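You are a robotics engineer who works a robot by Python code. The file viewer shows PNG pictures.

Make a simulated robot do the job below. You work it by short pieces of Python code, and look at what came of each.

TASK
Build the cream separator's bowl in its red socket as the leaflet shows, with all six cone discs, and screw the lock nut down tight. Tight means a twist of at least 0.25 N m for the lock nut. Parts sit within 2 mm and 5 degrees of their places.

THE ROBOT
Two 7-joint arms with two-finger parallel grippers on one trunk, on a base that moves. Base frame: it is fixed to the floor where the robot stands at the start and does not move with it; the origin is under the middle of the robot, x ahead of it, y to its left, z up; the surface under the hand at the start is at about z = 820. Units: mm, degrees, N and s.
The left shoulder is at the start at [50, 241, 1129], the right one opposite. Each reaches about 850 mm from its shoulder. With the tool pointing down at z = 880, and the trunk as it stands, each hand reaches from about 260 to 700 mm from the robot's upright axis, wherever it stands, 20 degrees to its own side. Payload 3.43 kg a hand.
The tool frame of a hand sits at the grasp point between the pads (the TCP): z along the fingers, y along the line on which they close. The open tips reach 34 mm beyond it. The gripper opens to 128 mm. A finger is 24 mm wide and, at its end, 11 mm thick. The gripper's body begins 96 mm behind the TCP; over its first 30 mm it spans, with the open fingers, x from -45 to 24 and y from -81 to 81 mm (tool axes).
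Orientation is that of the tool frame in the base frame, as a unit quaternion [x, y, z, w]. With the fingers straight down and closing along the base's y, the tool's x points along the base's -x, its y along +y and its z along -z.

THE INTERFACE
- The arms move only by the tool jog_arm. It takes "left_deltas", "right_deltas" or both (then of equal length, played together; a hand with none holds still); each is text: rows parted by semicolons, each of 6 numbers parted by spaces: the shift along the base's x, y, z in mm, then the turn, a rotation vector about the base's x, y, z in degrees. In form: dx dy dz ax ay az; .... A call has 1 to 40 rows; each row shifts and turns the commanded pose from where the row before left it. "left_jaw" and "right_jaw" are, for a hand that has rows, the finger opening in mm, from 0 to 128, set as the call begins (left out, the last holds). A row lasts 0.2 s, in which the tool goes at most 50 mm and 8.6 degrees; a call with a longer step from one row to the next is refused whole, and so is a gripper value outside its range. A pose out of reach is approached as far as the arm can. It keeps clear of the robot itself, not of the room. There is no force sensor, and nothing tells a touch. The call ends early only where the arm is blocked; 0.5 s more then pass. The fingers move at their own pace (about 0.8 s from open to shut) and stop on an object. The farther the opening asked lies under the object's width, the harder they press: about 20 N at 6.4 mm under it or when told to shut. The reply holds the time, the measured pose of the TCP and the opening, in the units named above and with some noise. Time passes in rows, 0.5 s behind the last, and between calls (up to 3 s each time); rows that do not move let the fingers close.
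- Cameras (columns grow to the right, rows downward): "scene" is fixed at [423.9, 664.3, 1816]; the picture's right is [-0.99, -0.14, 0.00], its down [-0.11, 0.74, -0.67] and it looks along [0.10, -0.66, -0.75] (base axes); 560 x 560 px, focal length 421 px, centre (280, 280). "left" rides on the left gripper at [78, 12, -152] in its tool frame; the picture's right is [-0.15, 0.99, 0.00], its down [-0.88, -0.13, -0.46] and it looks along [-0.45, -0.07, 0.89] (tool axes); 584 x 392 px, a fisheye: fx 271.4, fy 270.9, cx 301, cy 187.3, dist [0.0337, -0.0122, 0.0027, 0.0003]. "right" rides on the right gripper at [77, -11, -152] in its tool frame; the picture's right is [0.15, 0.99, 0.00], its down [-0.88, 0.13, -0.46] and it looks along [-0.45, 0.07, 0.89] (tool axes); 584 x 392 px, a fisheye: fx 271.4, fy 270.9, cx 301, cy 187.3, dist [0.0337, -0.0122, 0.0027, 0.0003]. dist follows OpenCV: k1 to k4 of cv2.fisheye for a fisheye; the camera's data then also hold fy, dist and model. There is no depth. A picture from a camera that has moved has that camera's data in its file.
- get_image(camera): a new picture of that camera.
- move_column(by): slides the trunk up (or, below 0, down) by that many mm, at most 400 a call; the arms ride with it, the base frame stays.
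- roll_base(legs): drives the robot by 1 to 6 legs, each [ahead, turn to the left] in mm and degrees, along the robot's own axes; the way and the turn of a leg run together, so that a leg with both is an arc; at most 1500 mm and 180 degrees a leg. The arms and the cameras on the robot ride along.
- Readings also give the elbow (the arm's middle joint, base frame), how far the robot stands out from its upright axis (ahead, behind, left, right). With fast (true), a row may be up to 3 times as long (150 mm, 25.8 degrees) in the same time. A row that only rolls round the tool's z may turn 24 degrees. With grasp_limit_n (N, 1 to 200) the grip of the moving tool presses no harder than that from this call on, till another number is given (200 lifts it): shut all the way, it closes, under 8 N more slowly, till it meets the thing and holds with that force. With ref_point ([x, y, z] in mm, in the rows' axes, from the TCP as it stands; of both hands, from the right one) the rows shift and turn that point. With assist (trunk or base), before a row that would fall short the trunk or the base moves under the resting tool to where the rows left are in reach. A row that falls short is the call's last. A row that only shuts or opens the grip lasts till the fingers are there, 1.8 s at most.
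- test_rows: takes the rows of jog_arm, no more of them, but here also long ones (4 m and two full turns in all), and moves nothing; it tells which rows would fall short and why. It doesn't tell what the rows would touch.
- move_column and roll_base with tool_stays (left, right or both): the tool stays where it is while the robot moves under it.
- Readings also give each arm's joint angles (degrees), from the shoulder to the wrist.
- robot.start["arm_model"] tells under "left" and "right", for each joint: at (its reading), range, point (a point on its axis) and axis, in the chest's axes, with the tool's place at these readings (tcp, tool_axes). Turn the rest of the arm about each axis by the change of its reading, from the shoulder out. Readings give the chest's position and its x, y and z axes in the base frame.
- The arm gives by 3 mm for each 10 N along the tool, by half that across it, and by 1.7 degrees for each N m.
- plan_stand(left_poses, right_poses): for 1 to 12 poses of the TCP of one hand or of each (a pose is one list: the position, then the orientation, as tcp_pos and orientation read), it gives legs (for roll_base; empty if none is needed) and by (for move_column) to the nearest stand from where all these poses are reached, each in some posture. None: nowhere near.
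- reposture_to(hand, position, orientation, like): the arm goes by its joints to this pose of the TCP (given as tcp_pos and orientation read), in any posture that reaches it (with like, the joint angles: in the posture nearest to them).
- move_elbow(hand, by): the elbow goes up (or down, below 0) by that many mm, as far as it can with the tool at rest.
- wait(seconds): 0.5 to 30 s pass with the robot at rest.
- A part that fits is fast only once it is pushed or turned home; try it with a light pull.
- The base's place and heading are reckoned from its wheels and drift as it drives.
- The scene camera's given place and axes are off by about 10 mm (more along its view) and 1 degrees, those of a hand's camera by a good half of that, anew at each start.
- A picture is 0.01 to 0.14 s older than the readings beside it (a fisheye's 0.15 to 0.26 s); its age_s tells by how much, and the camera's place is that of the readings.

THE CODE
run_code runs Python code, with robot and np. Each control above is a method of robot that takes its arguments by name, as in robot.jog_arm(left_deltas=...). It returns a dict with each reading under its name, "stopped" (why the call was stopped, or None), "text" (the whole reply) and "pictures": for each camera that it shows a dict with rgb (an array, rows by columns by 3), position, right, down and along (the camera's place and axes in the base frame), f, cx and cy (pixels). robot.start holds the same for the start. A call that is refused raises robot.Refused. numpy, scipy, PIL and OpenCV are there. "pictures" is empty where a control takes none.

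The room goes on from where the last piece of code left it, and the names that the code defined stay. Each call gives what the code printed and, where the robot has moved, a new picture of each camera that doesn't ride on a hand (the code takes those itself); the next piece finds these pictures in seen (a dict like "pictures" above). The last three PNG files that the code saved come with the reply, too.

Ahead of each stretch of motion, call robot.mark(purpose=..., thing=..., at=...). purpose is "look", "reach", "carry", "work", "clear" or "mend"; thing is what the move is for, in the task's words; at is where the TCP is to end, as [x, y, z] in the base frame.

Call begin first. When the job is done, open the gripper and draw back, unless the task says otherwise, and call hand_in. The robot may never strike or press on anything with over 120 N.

Request:
begin()

```text
The code runs in /workdir/runs/start0.
time_s: 0.0
left_tcp_pos: [369.3, 307.4, 1120.4]
left_orientation: [0.0, 1.0, 0.0, 0.001]
left_finger_gap: 127.9
left_joint angles: [-14.1, 130.6, 35.7, 106.4, 132.2, -92.4, 35.4]
left_elbow: [116.5, 469.2, 1330.1]
right_tcp_pos: [435.9, -58.4, 1080.9]
right_orientation: [-0.001, 1.0, 0.0, 0.0]
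right_finger_gap: 127.9
right_joint angles: [101.0, 17.5, -69.8, 87.9, -79.5, 113.5, -105.5]
right_elbow: [346.1, -317.7, 1191.0]
trunk travel left (down, up): [-300.0, 101.0]
robot x, y, heading: [1.2, 1.9, 0.1]
stands out: [482.0, 280.0, 544.0, 384.0]
chest position: [-0.8, -0.6, 1128.2]
chest axes: [[1.0, 0.0, 0.0], [0.0, 1.0, 0.0], [0.0, 0.0, 1.0]]
at 0 s; pictures: scene
```

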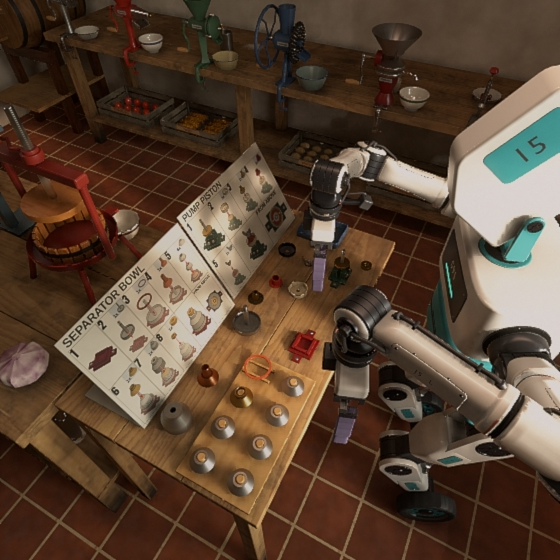

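```python
import cv2, json
from PIL import Image
print(robot.start.keys())
print(robot.start['text'])
print(robot.start['arm_model'])
def save(name, rgb, s=1, crop=None):
    if crop: 
        x0,y0,x1,y1=crop; rgb=rgb[y0:y1,x0:x1]
    im=Image.fromarray(np.asarray(rgb).astype(np.uint8))
    if s!=1: im=im.resize((int(im.width*s),int(im.height*s)),Image.LANCZOS)
    im.save(name)
rl=robot.get_image(camera='left'); rr=robot.get_image(camera='right'); rs=robot.get_image(camera='scene')
print(rl['text'])
pl=rl['pictures']['left']; pr=rr['pictures']['right']; ps=rs['pictures']['scene']
for p in (pl,pr,ps): print({k:v for k,v in p.items() if k!='rgb'})
save('l.png',pl['rgb'],2); save('r.png',pr['rgb'],2); save('s.png',ps['rgb'],3.2,(40,130,410,530))
```

```text
dict_keys(['stopped', 'text', 'time_s', 'left_tcp_pos', 'left_orientation', 'left_finger_gap', 'left_joint angles', 'left_elbow', 'right_tcp_pos', 'right_orientation', 'right_finger_gap', 'right_joint angles', 'right_elbow', 'trunk travel left (down, up)', 'robot x, y, heading', 'stands out', 'chest position', 'chest axes', 'pictures', 'arm_model'])
time_s: 0.0
left_tcp_pos: [369.3, 307.4, 1120.4]
left_orientation: [0.0, 1.0, 0.0, 0.001]
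left_finger_gap: 127.9
left_joint angles: [-14.1, 130.6, 35.7, 106.4, 132.2, -92.4, 35.4]
left_elbow: [116.5, 469.2, 1330.1]
right_tcp_pos: [435.9, -58.4, 1080.9]
right_orientation: [-0.001, 1.0, 0.0, 0.0]
right_finger_gap: 127.9
right_joint angles: [101.0, 17.5, -69.8, 87.9, -79.5, 113.5, -105.5]
right_elbow: [346.1, -317.7, 1191.0]
trunk travel left (down, up): [-300.0, 101.0]
robot x, y, heading: [1.2, 1.9, 0.1]
stands out: [482.0, 280.0, 544.0, 384.0]
chest position: [-0.8, -0.6, 1128.2]
chest axes: [[1.0, 0.0, 0.0], [0.0, 1.0, 0.0], [0.0, 0.0, 1.0]]
{'left': {'at': [-14.14, 130.63, 35.66, 106.41, 132.19, -92.44, 35.39], 'range': [[-66.0, 170.0], [-23.0, 147.0], [-147.0, 147.0], [2.0, 144.0], [-164.0, 164.0], [-115.0, 115.0], [-172.0, 172.0]], 'point': [[50.0, 176.8, 0.0], [50.0, 241.2, 0.0], [64.8, 311.7, 58.7], [117.2, 468.8, 200.4], [203.5, 425.7, 217.9], [369.7, 307.6, 226.6], [369.7, 307.6, 171.6]], 'axis': [[0.0, -1.0, 0.0], [0.9697, 0.0, -0.2443], [-0.1591, -0.7589, -0.6315], [0.4147, 0.5291, -0.7403], [-0.8145, 0.5786, -0.0427], [-0.5792, -0.8152, 0.0001], [-0.0001, 0.0001, 1.0]], 'slides': [False, False, False, False, False, False, False], 'tcp': [369.7, 307.6, -9.4], 'tool_axes': [[-1.0, 0.0, -0.0001], [0.0, 1.0, -0.0001], [0.0001, -0.0001, -1.0]]}, 'right': {'at': [100.99, 17.5, -69.75, 87.91, -79.49, 113.55, -105.48], 'range': [[-66.0, 170.0], [-23.0, 147.0], [-147.0, 147.0], [2.0, 144.0], [-164.0, 164.0], [-115.0, 115.0], [-172.0, 172.0]], 'point': [[50.0, -176.7, 0.0], [50.0, -241.1, 0.0], [137.1, -269.1, 16.9], [344.5, -316.5, 64.2], [386.5, -238.3, 105.9], [436.5, -58.2, 187.5], [436.5, -58.1, 132.5]], 'axis': [[0.0, -1.0, 0.0], [0.1906, 0.0, -0.9817], [0.9362, -0.3007, 0.1818], [-0.2809, -0.33, 0.9012], [0.245, 0.8832, 0.3998], [-0.9636, 0.2674, -0.0001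], [0.0002, 0.0003, -1.0]], 'slides': [False, False, False, False, False, False, False], 'tcp': [436.6, -58.1, -48.5], 'tool_axes': [[-1.0, 0.0004, -0.0002], [0.0004, 1.0, 0.0003], [0.0002, 0.0003, -1.0]]}}
taken
{'position': array([ 289.9,  319. , 1272.4]), 'right': array([0.1451, 0.9894, 0.0011]), 'down': array([ 0.8802, -0.1296,  0.4565]), 'along': array([ 0.4518, -0.0653, -0.8897]), 'f': 271.4, 'cx': 301.0, 'cy': 187.3, 'fy': 270.9, 'dist': array([ 0.0337, -0.0122,  0.0027,  0.0003]), 'model': 'fisheye', 'age_s': 0.16}
{'position': array([ 358.7,  -70.4, 1231.5]), 'right': array([-1.469e-01,  9.892e-01, -4.000e-04]), 'down': array([0.8808, 0.131 , 0.4552]), 'along': array([ 0.4502,  0.0665, -0.8904]), 'f': 271.4, 'cx': 301.0, 'cy': 187.3, 'fy': 270.9, 'dist': array([ 0.0337, -0.0122,  0.0027,  0.0003]), 'model': 'fisheye', 'age_s': 0.196}
{'position': array([ 423.9,  664.3, 1816. ]), 'right': array([-0.9895, -0.1443,  0.    ]), 'down': array([-0.1076,  0.7383, -0.6659]), 'along': array([ 0.0961, -0.6589, -0.7461]), 'f': 421.4, 'cx': 280.0, 'cy': 280.0, 'age_s': 0.047}
at 0 s; pictures: l.png, r.png, s.png
```

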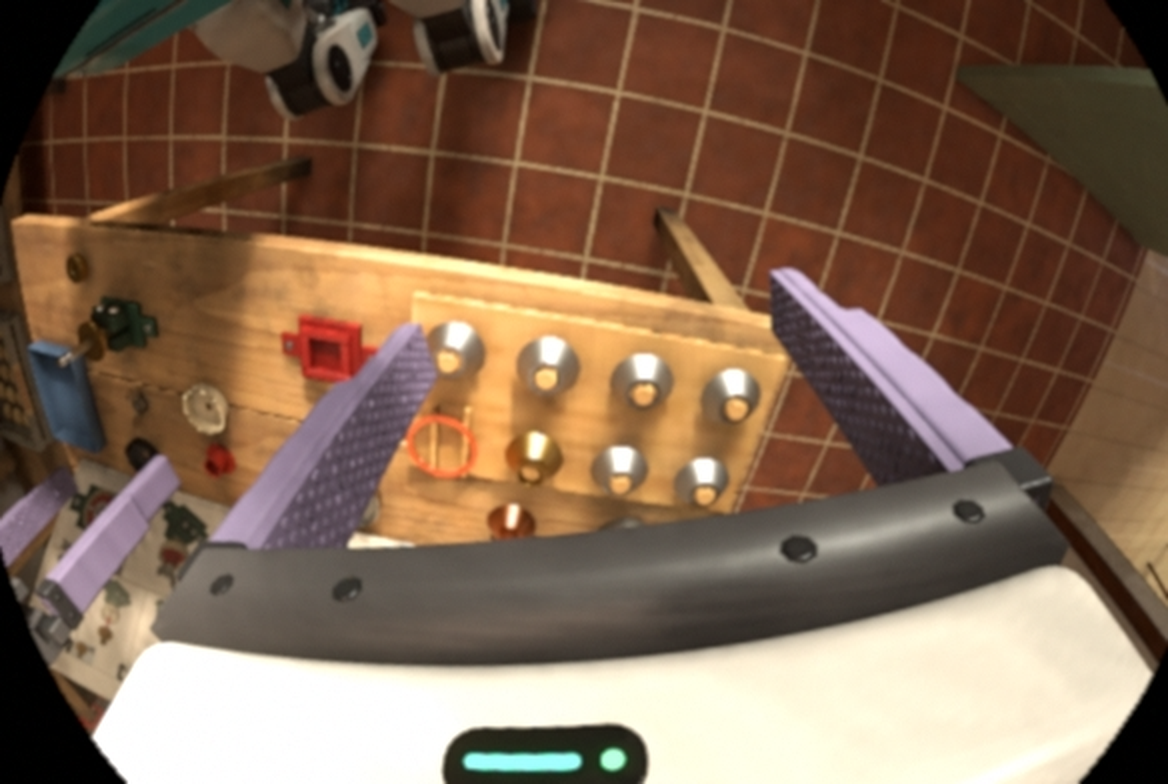

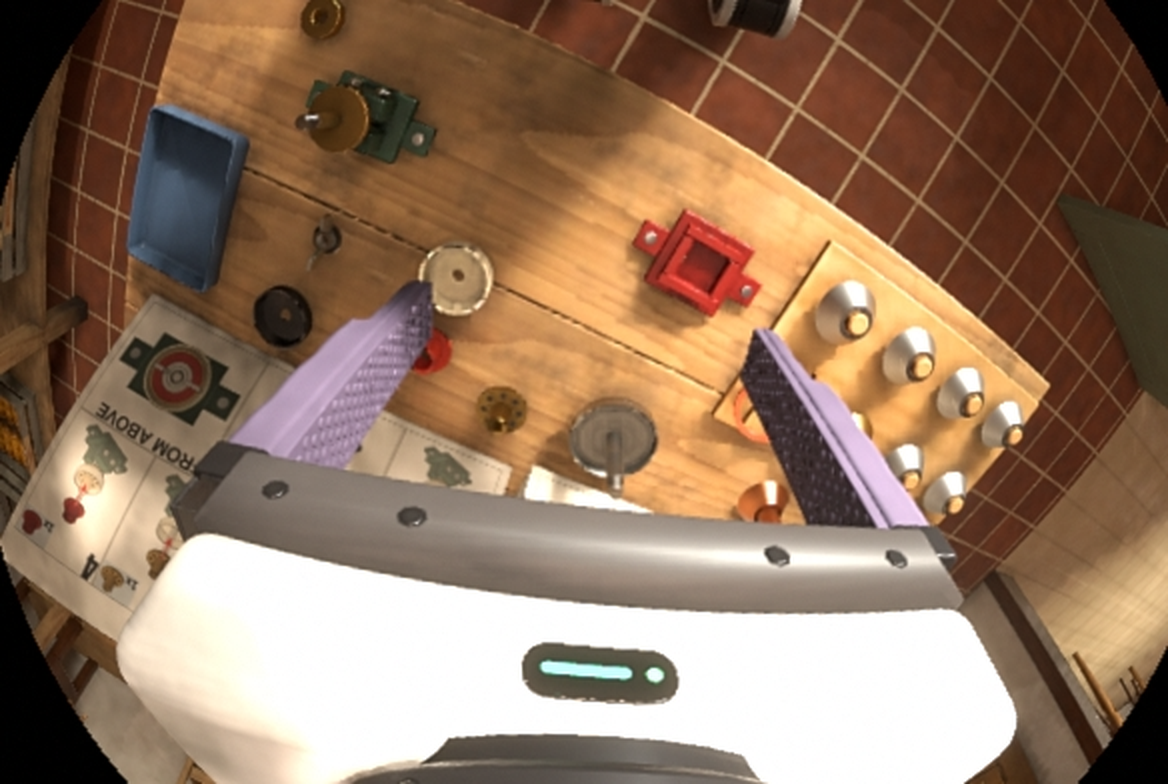

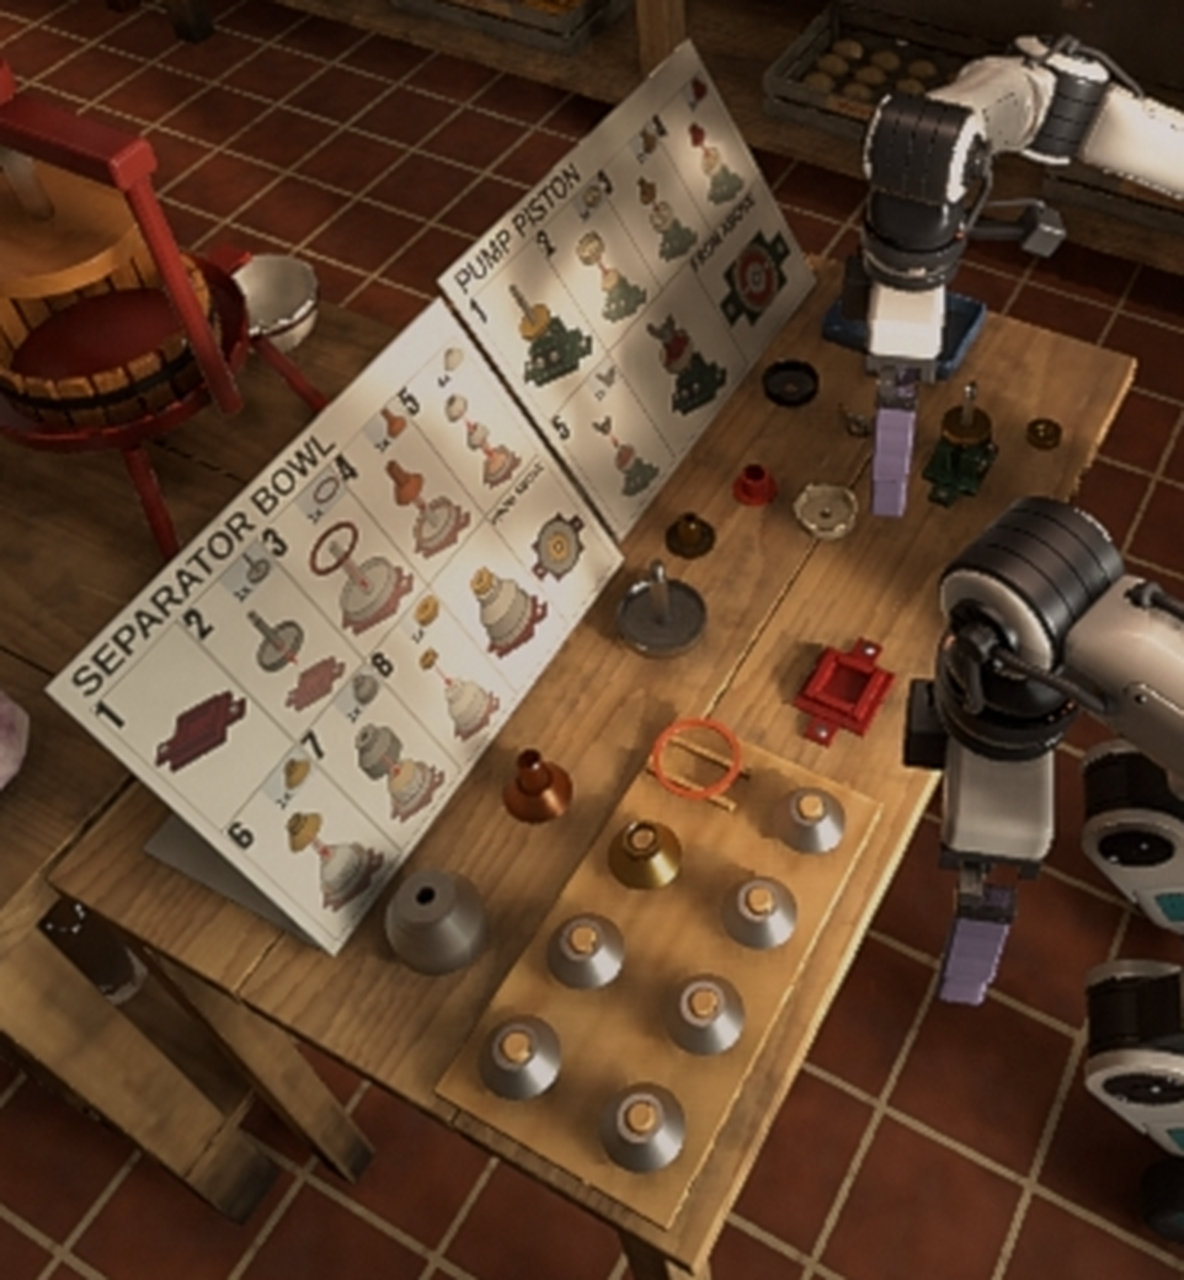

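```python
def avg(cam,n=6):
    ims=[];p=None
    for i in range(n):
        p=robot.get_image(camera=cam)['pictures'][cam]; ims.append(p['rgb'].astype(np.float32))
    p=dict(p); p['rgb']=np.clip(np.mean(ims,0),0,255).astype(np.uint8); p['frgb']=np.mean(ims,0)
    return p
S0=avg('scene',12); L0=avg('left',8); R0=avg('right',8)
src=np.float32([[48,688],[443,297],[623,556],[333,953]])/3.2+np.float32([40,130])-0.5+0.5/3.2
W,H=1500,900
dst=np.float32([[0,0],[W,0],[W,H],[0,H]])
M=cv2.getPerspectiveTransform(src,dst)
im=cv2.warpPerspective(S0['frgb'],M,(W,H),flags=cv2.INTER_LANCZOS4)
save('leaf.png',np.clip(im*1.25,0,255))
save('s1.png',np.clip(S0['frgb']*1.3,0,255),7,(150,340,330,520))
save('s2.png',np.clip(S0['frgb']*1.5,0,255),7,(220,220,400,380))
```

```text
at 0 s; pictures: leaf.png, s1.png, s2.png
```

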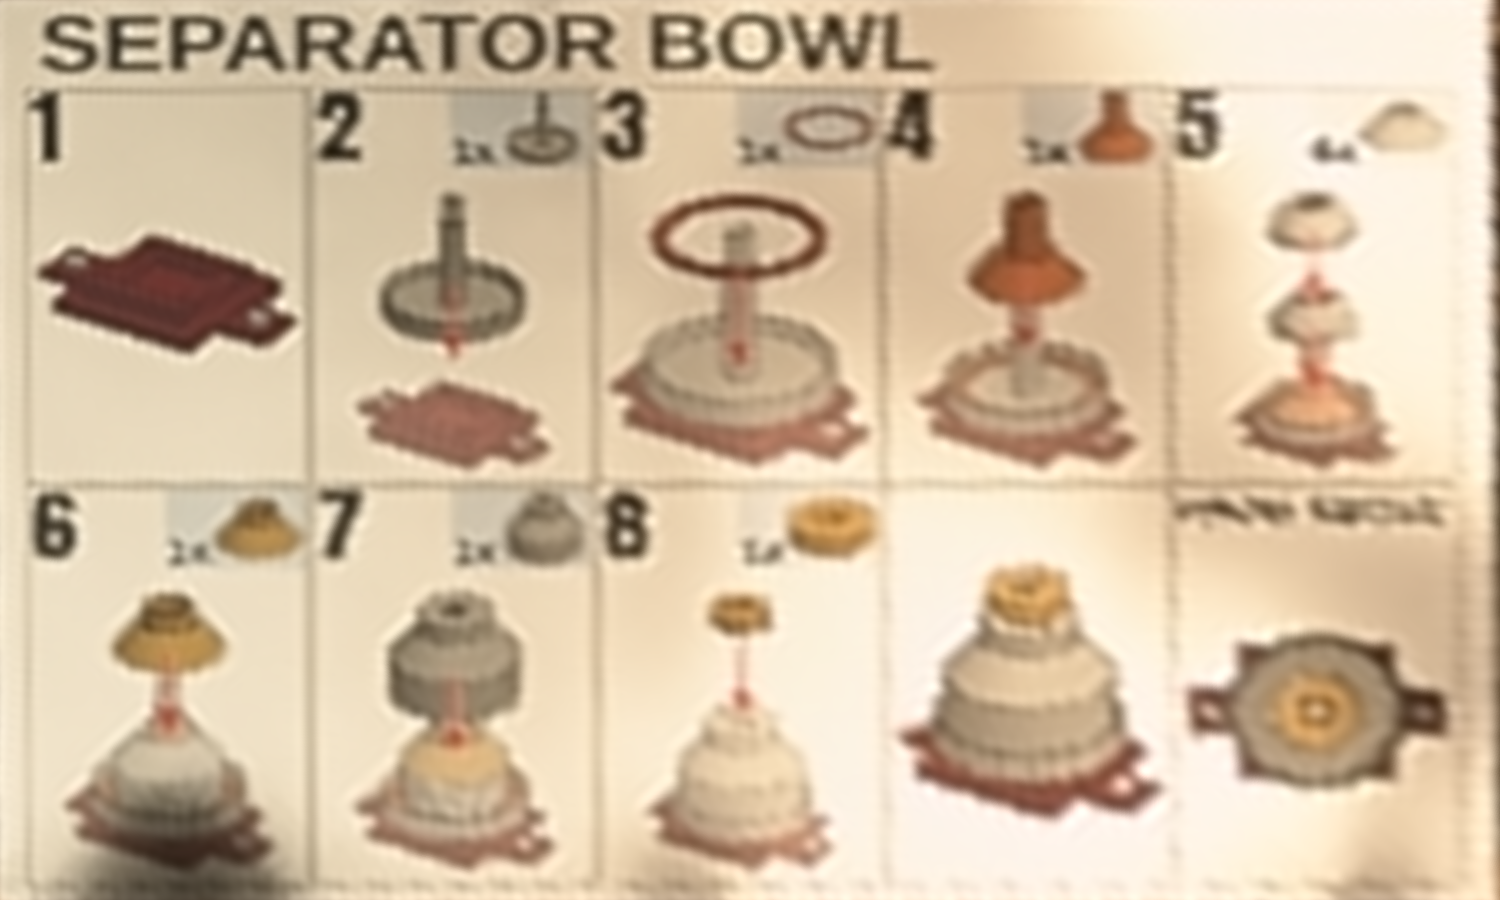

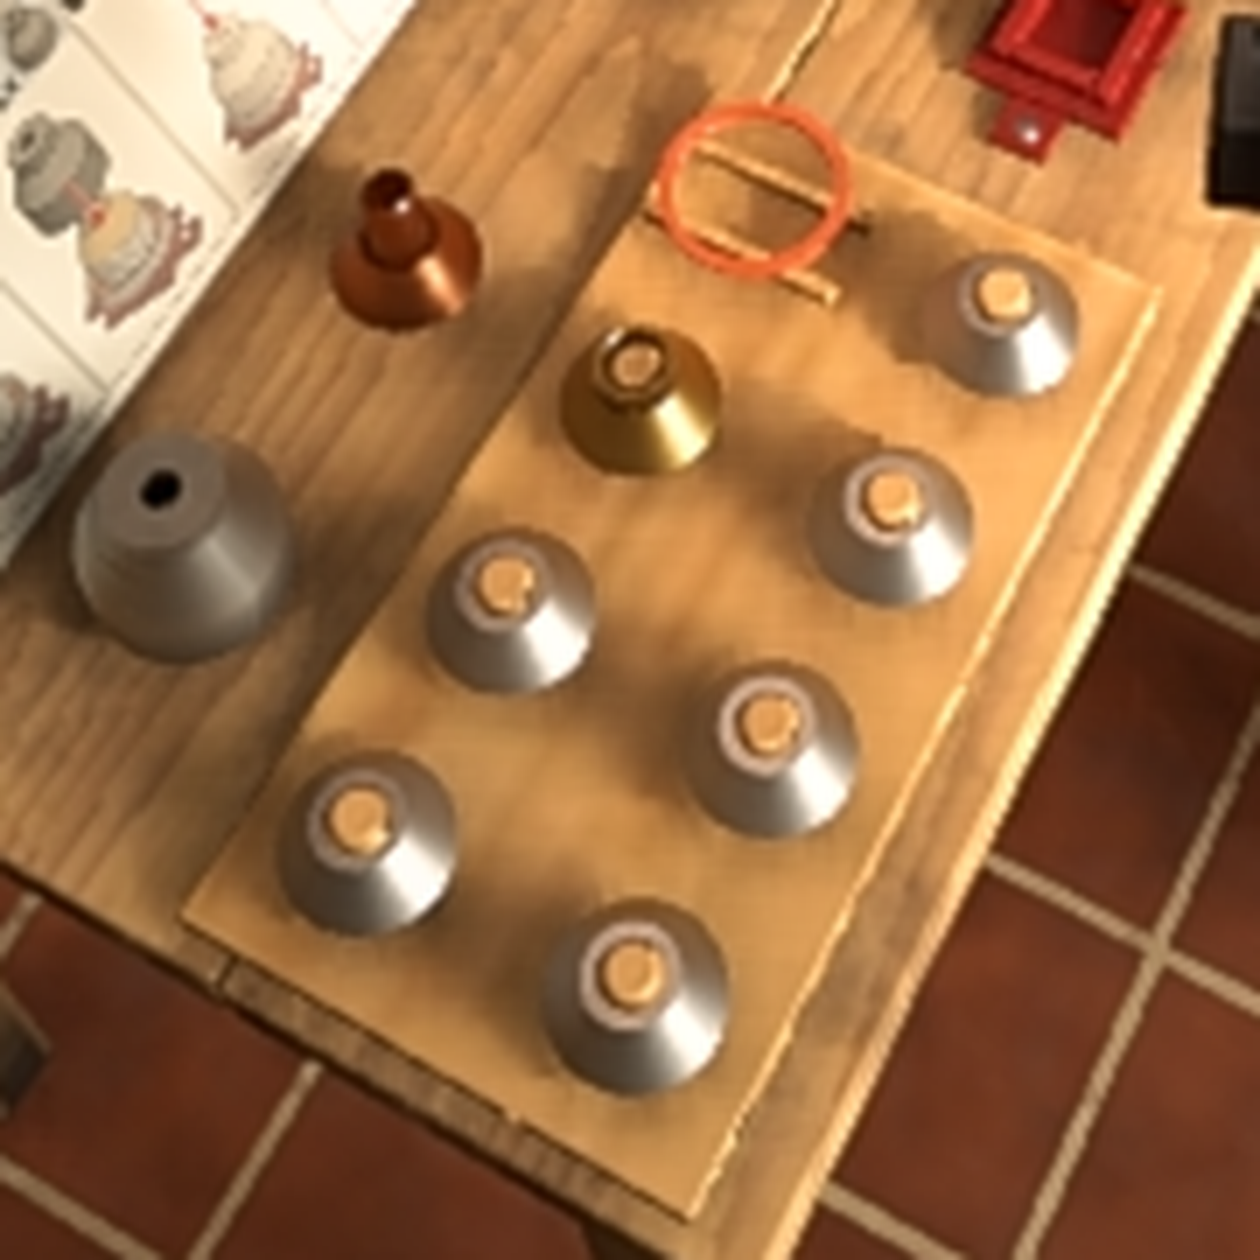

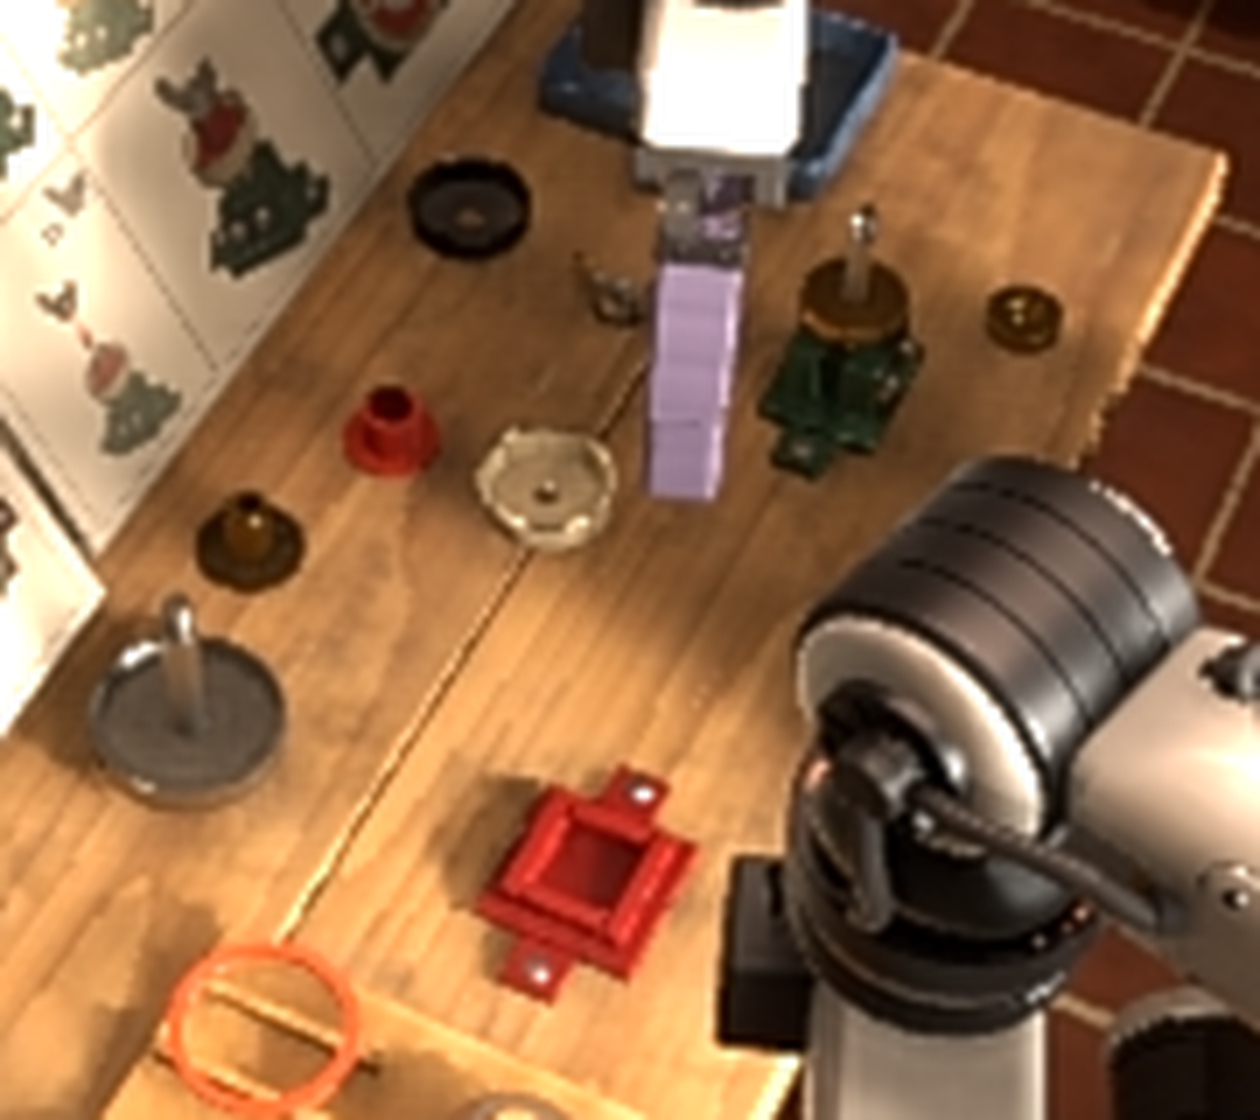

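```python
from scipy.spatial.transform import Rotation as Rot
from scipy.optimize import least_squares
np.set_printoptions(precision=2,suppress=True,linewidth=160)
def Rc(p):
    R=np.array([p['right'],p['down'],p['along']]).T
    u,s,vt=np.linalg.svd(R); return u@vt
def proj(p,X):
    X=np.atleast_2d(np.asarray(X,float)); c=(X-p['position'])@Rc(p)
    if p.get('model')=='fisheye':
        r=np.hypot(c[:,0],c[:,1]); th=np.arctan2(r,c[:,2]); k=p['dist']
        td=th*(1+k[0]*th**2+k[1]*th**4+k[2]*th**6+k[3]*th**8); s=td/np.maximum(r,1e-9)
        return np.c_[p['f']*c[:,0]*s+p['cx'],p['fy']*c[:,1]*s+p['cy']]
    return np.c_[p['f']*c[:,0]/c[:,2]+p['cx'],p['f']*c[:,1]/c[:,2]+p['cy']]
def ray(p,uv):
    uv=np.atleast_2d(np.asarray(uv,float))
    if p.get('model')=='fisheye':
        x=(uv[:,0]-p['cx'])/p['f']; y=(uv[:,1]-p['cy'])/p['fy']; td=np.hypot(x,y); th=td.copy(); k=p['dist']
        for i in range(20): th=td/(1+k[0]*th**2+k[1]*th**4+k[2]*th**6+k[3]*th**8)
        s=np.sin(th)/np.maximum(td,1e-9); d=np.c_[x*s,y*s,np.cos(th)]
    else:
        d=np.c_[(uv[:,0]-p['cx'])/p['f'],(uv[:,1]-p['cy'])/p['f'],np.ones(len(uv))]; d/=np.linalg.norm(d,axis=1)[:,None]
    return d@Rc(p).T
def onz(p,uv,z):
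    d=ray(p,uv); t=(z-p['position'][2])/d[:,2]; return p['position']+d*t[:,None]
def tri(obs):
    A=np.zeros((3,3));b=np.zeros(3)
    for p,uv in obs:
        d=ray(p,uv)[0]; P=np.eye(3)-np.outer(d,d); A+=P; b+=P@p['position']
    X=np.linalg.solve(A,b); return X,[proj(p,X)[0]-uv for p,uv in obs]
def zoom(p,crop,s,gain=1.0,grid=10,pts=None,curves=None):
    x0,y0,x1,y1=[int(v) for v in crop]
    src=p.get('frgb',p['rgb']).astype(np.float32)
    M=np.float32([[s,0,-x0*s],[0,s,-y0*s]])
    im=cv2.warpAffine(src,M,(int((x1-x0)*s),int((y1-y0)*s)),flags=cv2.INTER_CUBIC)
    im=np.ascontiguousarray(np.clip(im*gain,0,255).astype(np.uint8))
    if grid:
        for x in range((x0//grid+1)*grid,x1,grid):
            cv2.line(im,(int((x-x0)*s),0),(int((x-x0)*s),8),(0,255,255),1); cv2.putText(im,str(x),(int((x-x0)*s)-12,20),0,0.38,(0,255,255),1)
        for y in range((y0//grid+1)*grid,y1,grid):
            cv2.line(im,(0,int((y-y0)*s)),(8,int((y-y0)*s)),(0,255,255),1); cv2.putText(im,str(y),(10,int((y-y0)*s)+4),0,0.38,(0,255,255),1)
    if pts is not None:
        for u,v in np.atleast_2d(pts): cv2.drawMarker(im,(int(round((u-x0)*s)),int(round((v-y0)*s))),(0,255,0),cv2.MARKER_CROSS,9,1)
    for c in (curves or []):
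        for u,v in c: cv2.circle(im,(int(round((u-x0)*s)),int(round((v-y0)*s))),1,(0,255,0),-1)
    return im
save('a.png',zoom(R0,(230,90,400,260),7,1.1))
save('b.png',zoom(L0,(130,135,400,280),5.5,1.0))
save('c.png',zoom(R0,(360,110,540,275),7,1.0))
```

```text
at 0 s; pictures: a.png, b.png, c.png
```

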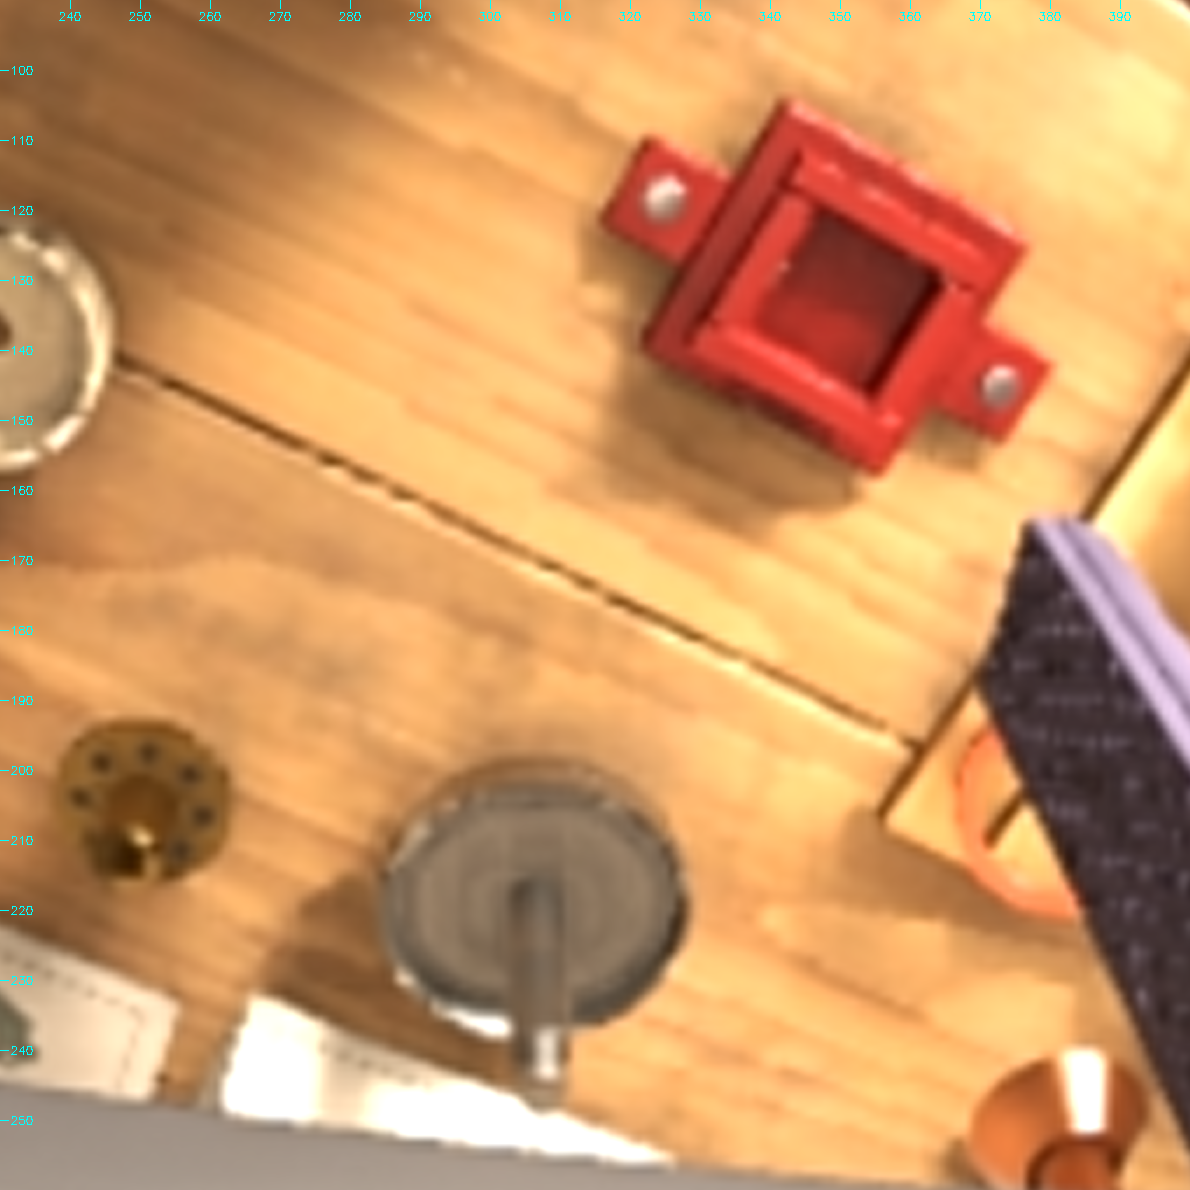

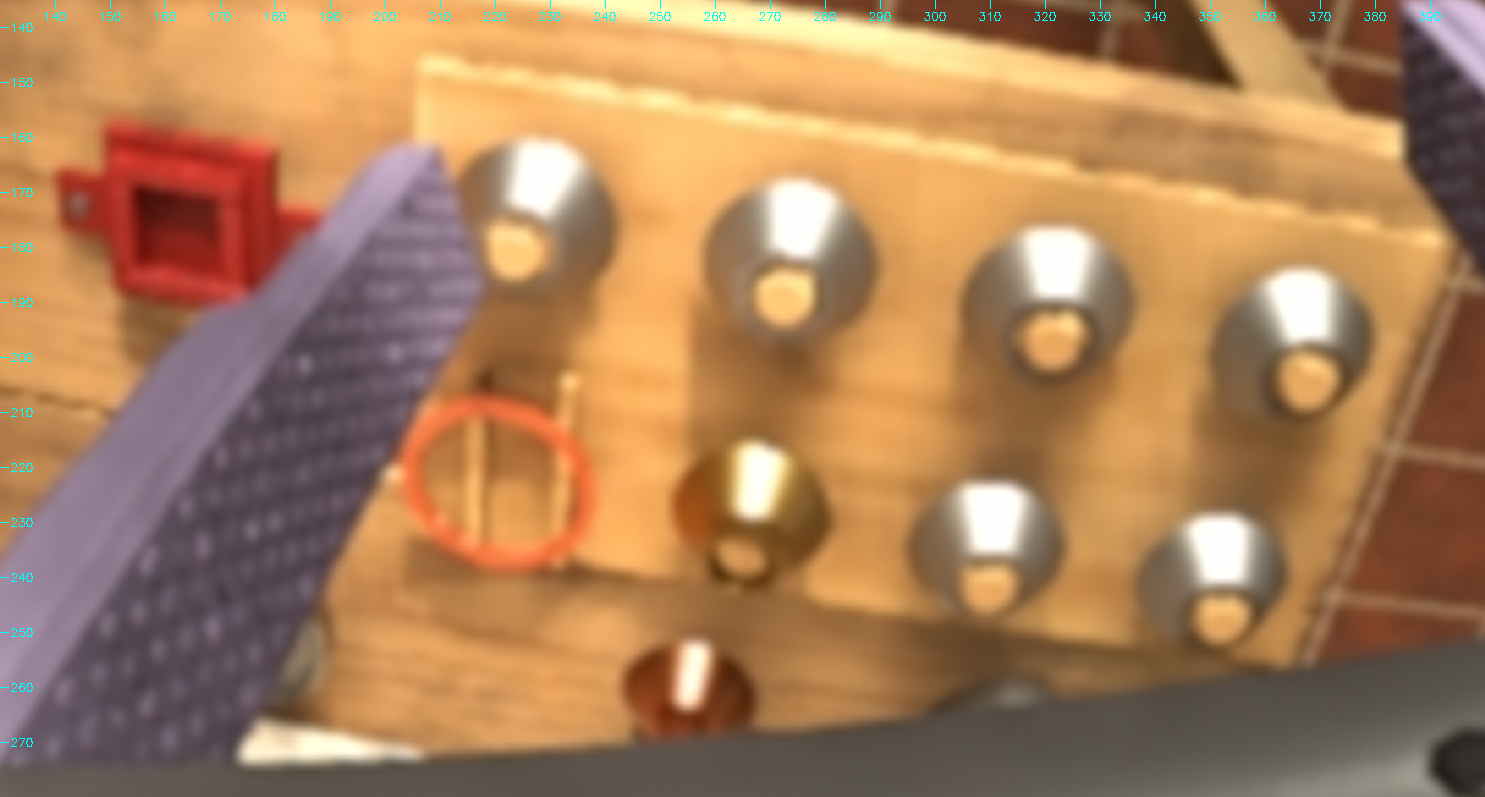

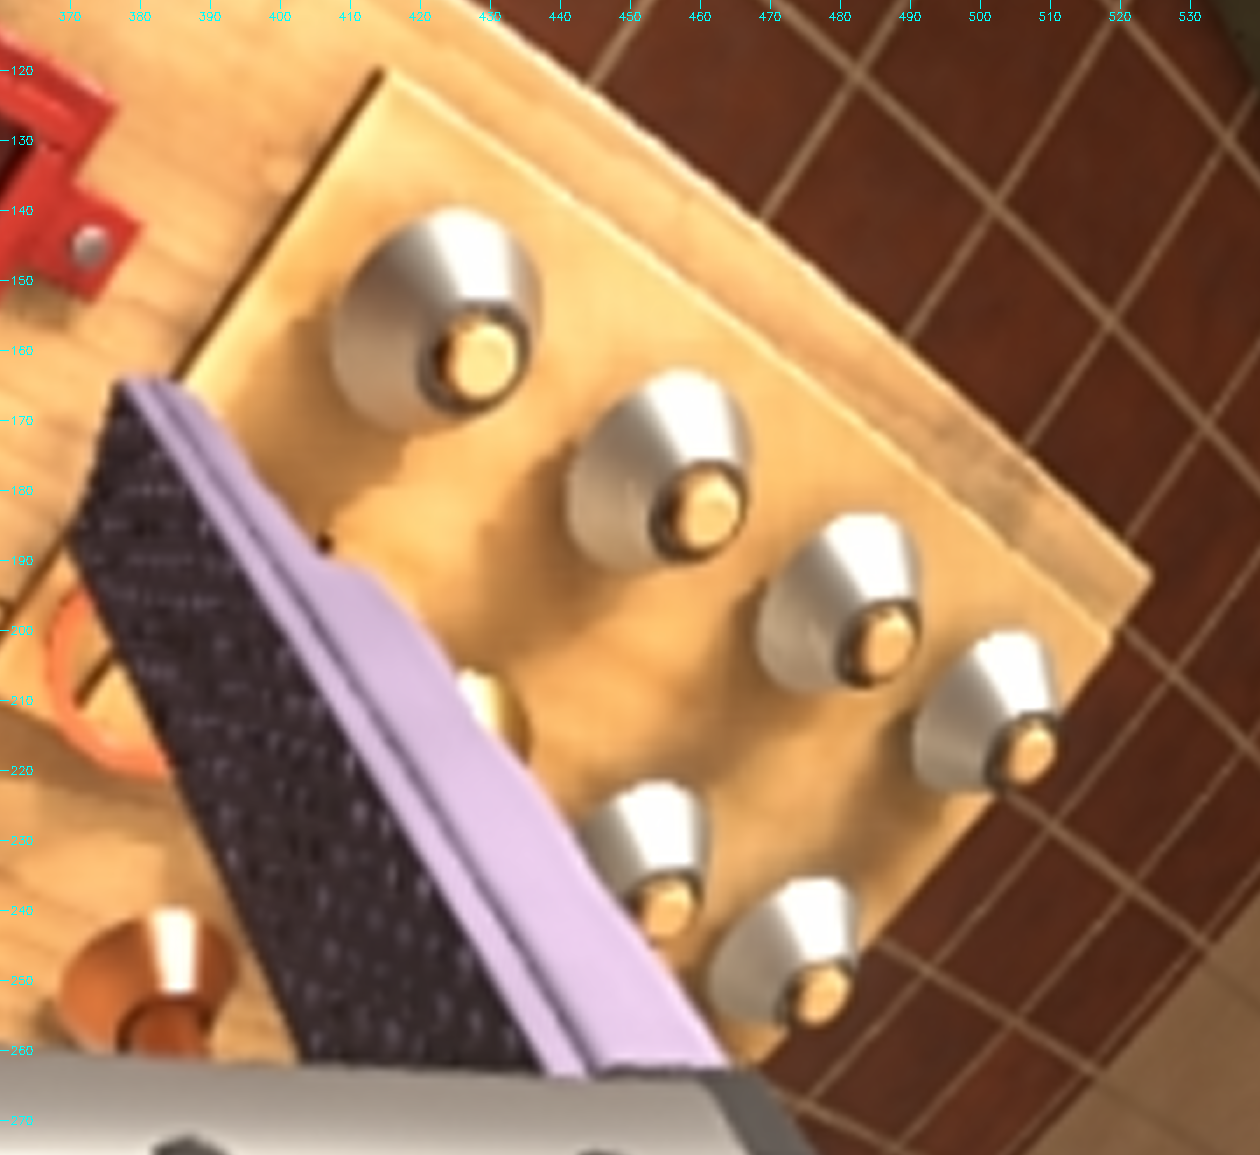

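```python
def s1(x,y): return np.array([150+(x+.5)/7-.5,340+(y+.5)/7-.5])
def s2(x,y): return np.array([220+(x+.5)/7-.5,220+(y+.5)/7-.5])
def zz(x0,y0,s): return lambda x,y: np.array([x0+x/s,y0+y/s])
lb=zz(130,135,5.5); ra=zz(230,90,7); rc=zz(360,110,7)
OBS={
'A1':[(S0,s1(1003,293)),(L0,lb(515,248)),(R0,rc(480,357))],
'A2':[(S0,s1(891,494)),(L0,lb(785,296)),(R0,rc(706,509))],
'A3':[(S0,s1(771,722)),(L0,lb(1053,340)),(R0,rc(886,641))],
'A4':[(S0,s1(633,973)),(L0,lb(1308,382)),(R0,rc(1031,751))],
'B2':[(S0,s1(636,364)),(L0,lb(742,555))],
'B3':[(S0,s1(507,584)),(L0,lb(989,588)),(R0,rc(667,906))],
'B4':[(S0,s1(359,819)),(L0,lb(1222,617)),(R0,rc(819,992))],
'bolt1':[(S0,s2(641,792)),(L0,lb(78,206)),(R0,ra(664,197))],
'bolt2':[(S0,s2(538,972)),(R0,ra(1000,384))],
'bc1':[(S0,s1(1160,290)),(L0,lb(420,60)),(R0,rc(385,72))],
'bc2':[(S0,s1(688,1217)),(L0,lb(1455,238)),(R0,rc(1113,637))],
'spin':[(S0,s2(177,600)),(R0,ra(540,1090))],
'nut':[(S0,s2(1024,313)),(R0,np.array([321,15])/2),(L0,np.array([76,266])/2)],
'cup':[(S0,s2(546,490)),(R0,np.array([457.5,274])/2)],
'rod':[(S0,s2(866,212)),(R0,np.array([303,123])/2)],
}
for k,o in OBS.items():
    X,r=tri(o); print(k,X,np.array(r).ravel())
save('a.png',zoom(R0,(120,0,260,130),8,1.4))
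save('b.png',zoom(S0,(215,290,280,350),16,1.4))
save('c.png',zoom(S0,(150,350,240,445),13,1.4))
```

```text
A1 [469.23 152.47 854.9 ] [-1.31  0.96 -2.05  0.86  1.13 -1.9 ]
A2 [498.08 233.47 853.23] [-1.54  1.38 -3.11  0.18  1.54 -0.93]
A3 [526.27 315.27 851.92] [-2.08  1.28 -3.47 -0.19  2.05 -0.98]
A4 [554.76 397.35 851.63] [-2.21  1.45 -3.82 -0.33  2.3  -0.7 ]
B2 [587.6  205.37 869.44] [ 0.18  1.09 -1.1   0.85]
B3 [621.1  282.3  852.75] [-1.63  1.03 -3.06 -1.25  1.68  0.48]
B4 [650.69 363.82 850.32] [-2.    1.25 -3.56 -1.06  2.1   0.19]
bolt1 [438.25 -21.4  827.32] [-1.15  0.56 -1.18  0.62  0.69 -2.11]
bolt2 [469.14  62.92 824.96] [-0.89 -0.42  0.67 -1.5 ]
bc1 [413.55 124.75 820.71] [-1.44  0.99 -1.67  1.68  1.13 -3.18]
bc2 [527.93 455.81 816.27] [-2.21  2.72 -5.34  0.48  2.93 -0.81]
spin [618.81 -24.33 914.21] [ 0.74  0.88 -1.17  1.7 ]
nut [ 289.04 -292.01  839.89] [-0.83  2.7  -2.72 -4.09 -0.84  2.51]
cup [ 488.94 -163.19  842.4 ] [ 0.59  0.45 -0.71  1.29]
rod [ 370.91 -215.67  978.26] [-0.26 -0.11  0.26 -0.78]
at 0 s; pictures: a.png, b.png, c.png
```

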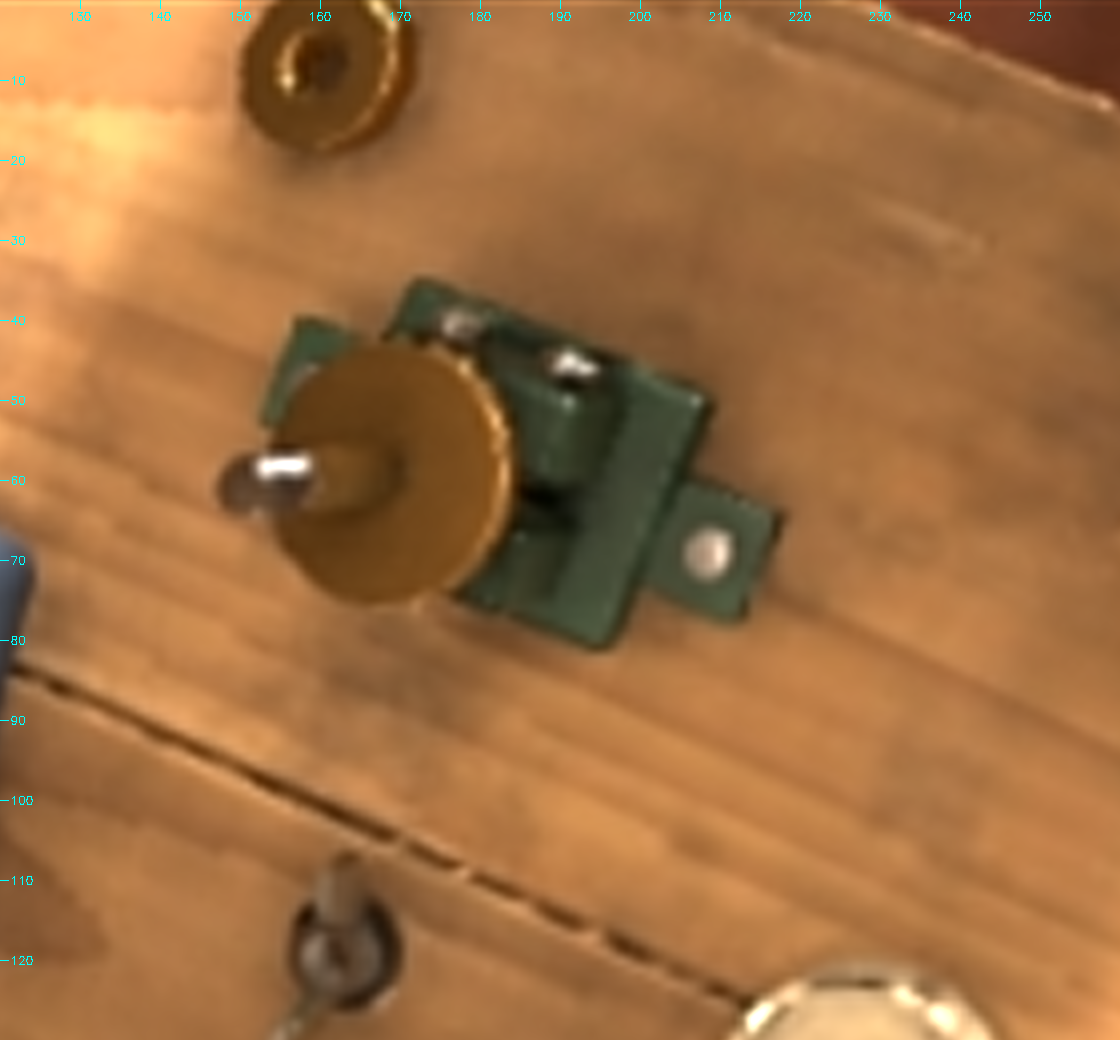

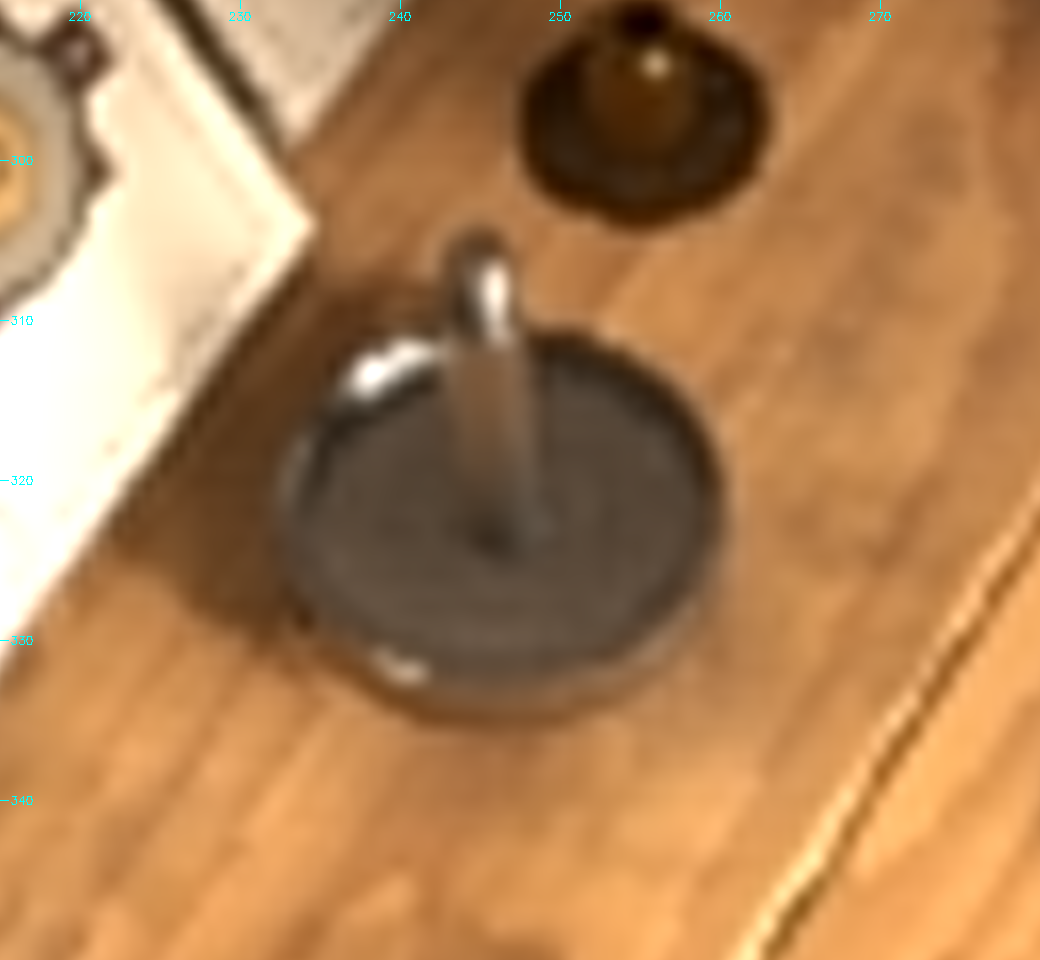

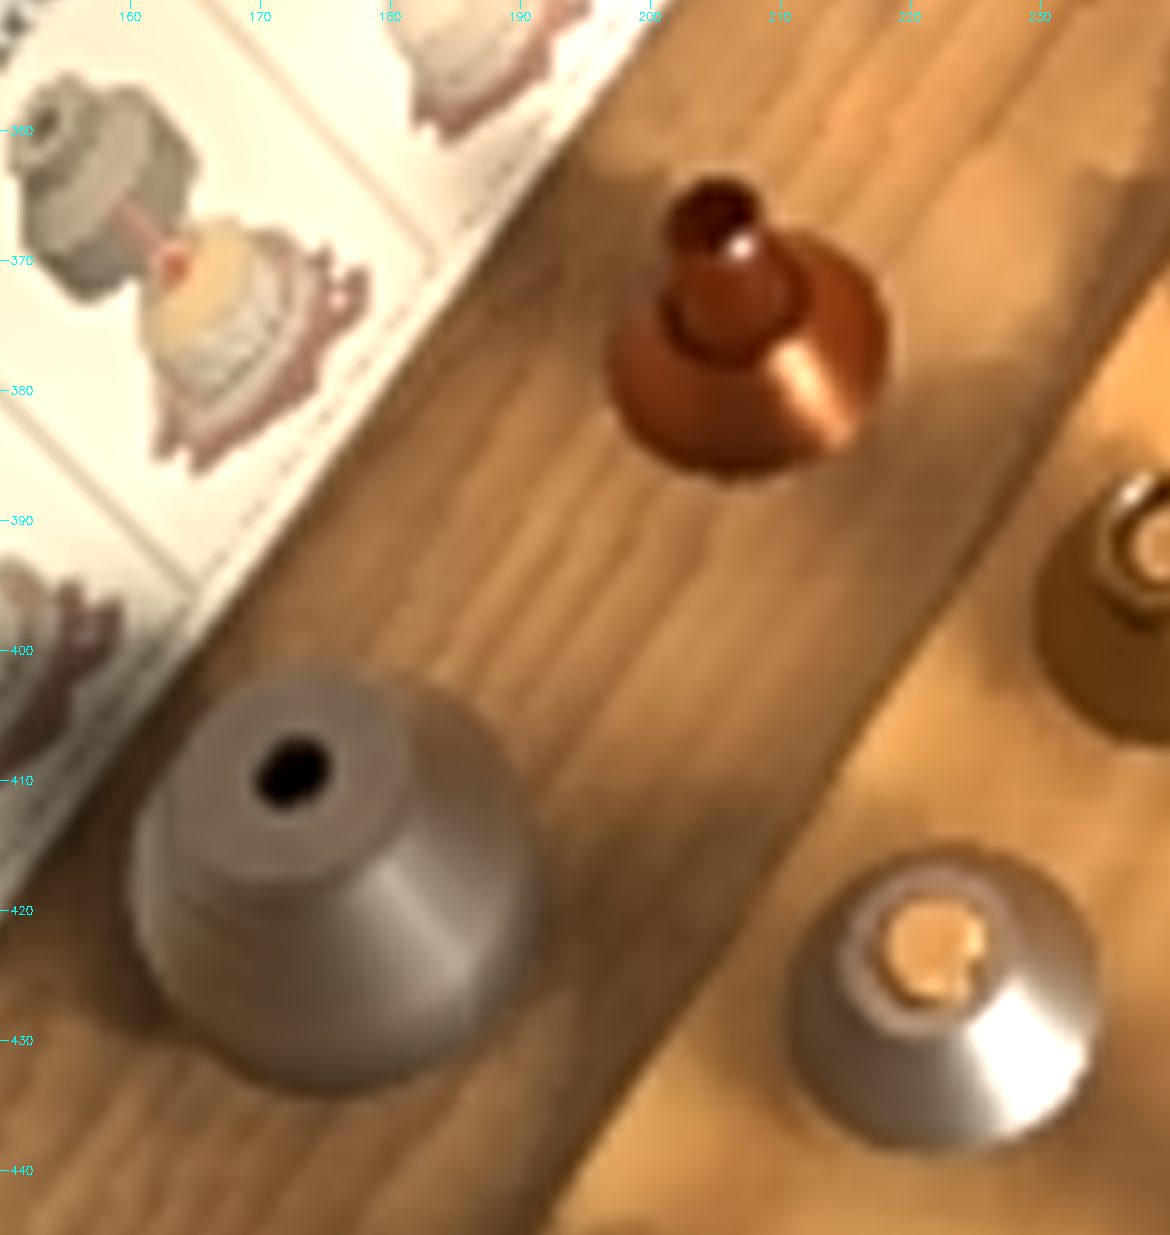

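```python
P=[];
for i in range(6):
    r=robot.get_image(camera='right'); p=r['pictures']['right']; print(p['position'],p['along']*100,p['age_s'],[k for k in r.keys()])
def toolcam(hand):
    if hand=='left': d=dict(position=np.array([78.,12,-152]),right=np.array([-0.1451,0.9894,0]),down=np.array([-0.8802,-0.1296,-0.4565]),along=np.array([-0.4518,-0.0653,0.8897]))
    else: d=dict(position=np.array([77.,-11,-152]),right=np.array([0.1469,0.9892,0]),down=np.array([-0.8808,0.131,-0.4552]),along=np.array([-0.4502,0.0665,0.8904]))
    d.update(f=271.4,fy=270.9,cx=301.,cy=187.3,dist=np.array([0.0337,-0.0122,0.0027,0.0003]),model='fisheye'); return d
tips=np.array([[x,y,34] for y in(-64,64) for x in (12,-12)]+[[12,-75,34],[12,75,34]])
for h,I in (('left',L0),('right',R0)):
    uv=proj(toolcam(h),tips); print(uv)
    a=zoom(I,(170,120,250,210),8,1.2,pts=uv); b=zoom(I,(355,120,435,210),8,1.2,pts=uv)
    save(h+'.png',np.hstack([a,b]))
```

```text
[ 358.7  -70.4 1231.5] [ 45.02   6.65 -89.04] 0.196 ['stopped', 'text', 'taken', 'pictures']
[ 358.7  -70.4 1231.5] [ 45.02   6.65 -89.04] 0.196 ['stopped', 'text', 'taken', 'pictures']
[ 358.7  -70.4 1231.5] [ 45.02   6.65 -89.04] 0.196 ['stopped', 'text', 'taken', 'pictures']
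[ 358.7  -70.4 1231.5] [ 45.02   6.65 -89.04] 0.196 ['stopped', 'text', 'taken', 'pictures']
[ 358.7  -70.4 1231.5] [ 45.02   6.65 -89.04] 0.196 ['stopped', 'text', 'taken', 'pictures']
[ 358.7  -70.4 1231.5] [ 45.02   6.65 -89.04] 0.196 ['stopped', 'text', 'taken', 'pictures']
[[214.85 165.08]
 [223.01 192.48]
 [384.   141.7 ]
 [384.66 171.21]
 [201.93 167.21]
 [398.06 140.13]]
[[216.52 140.54]
 [215.84 170.15]
 [386.02 164.22]
 [377.86 191.75]
 [202.48 138.97]
 [398.99 166.39]]
at 0 s; pictures: left.png, right.png
```

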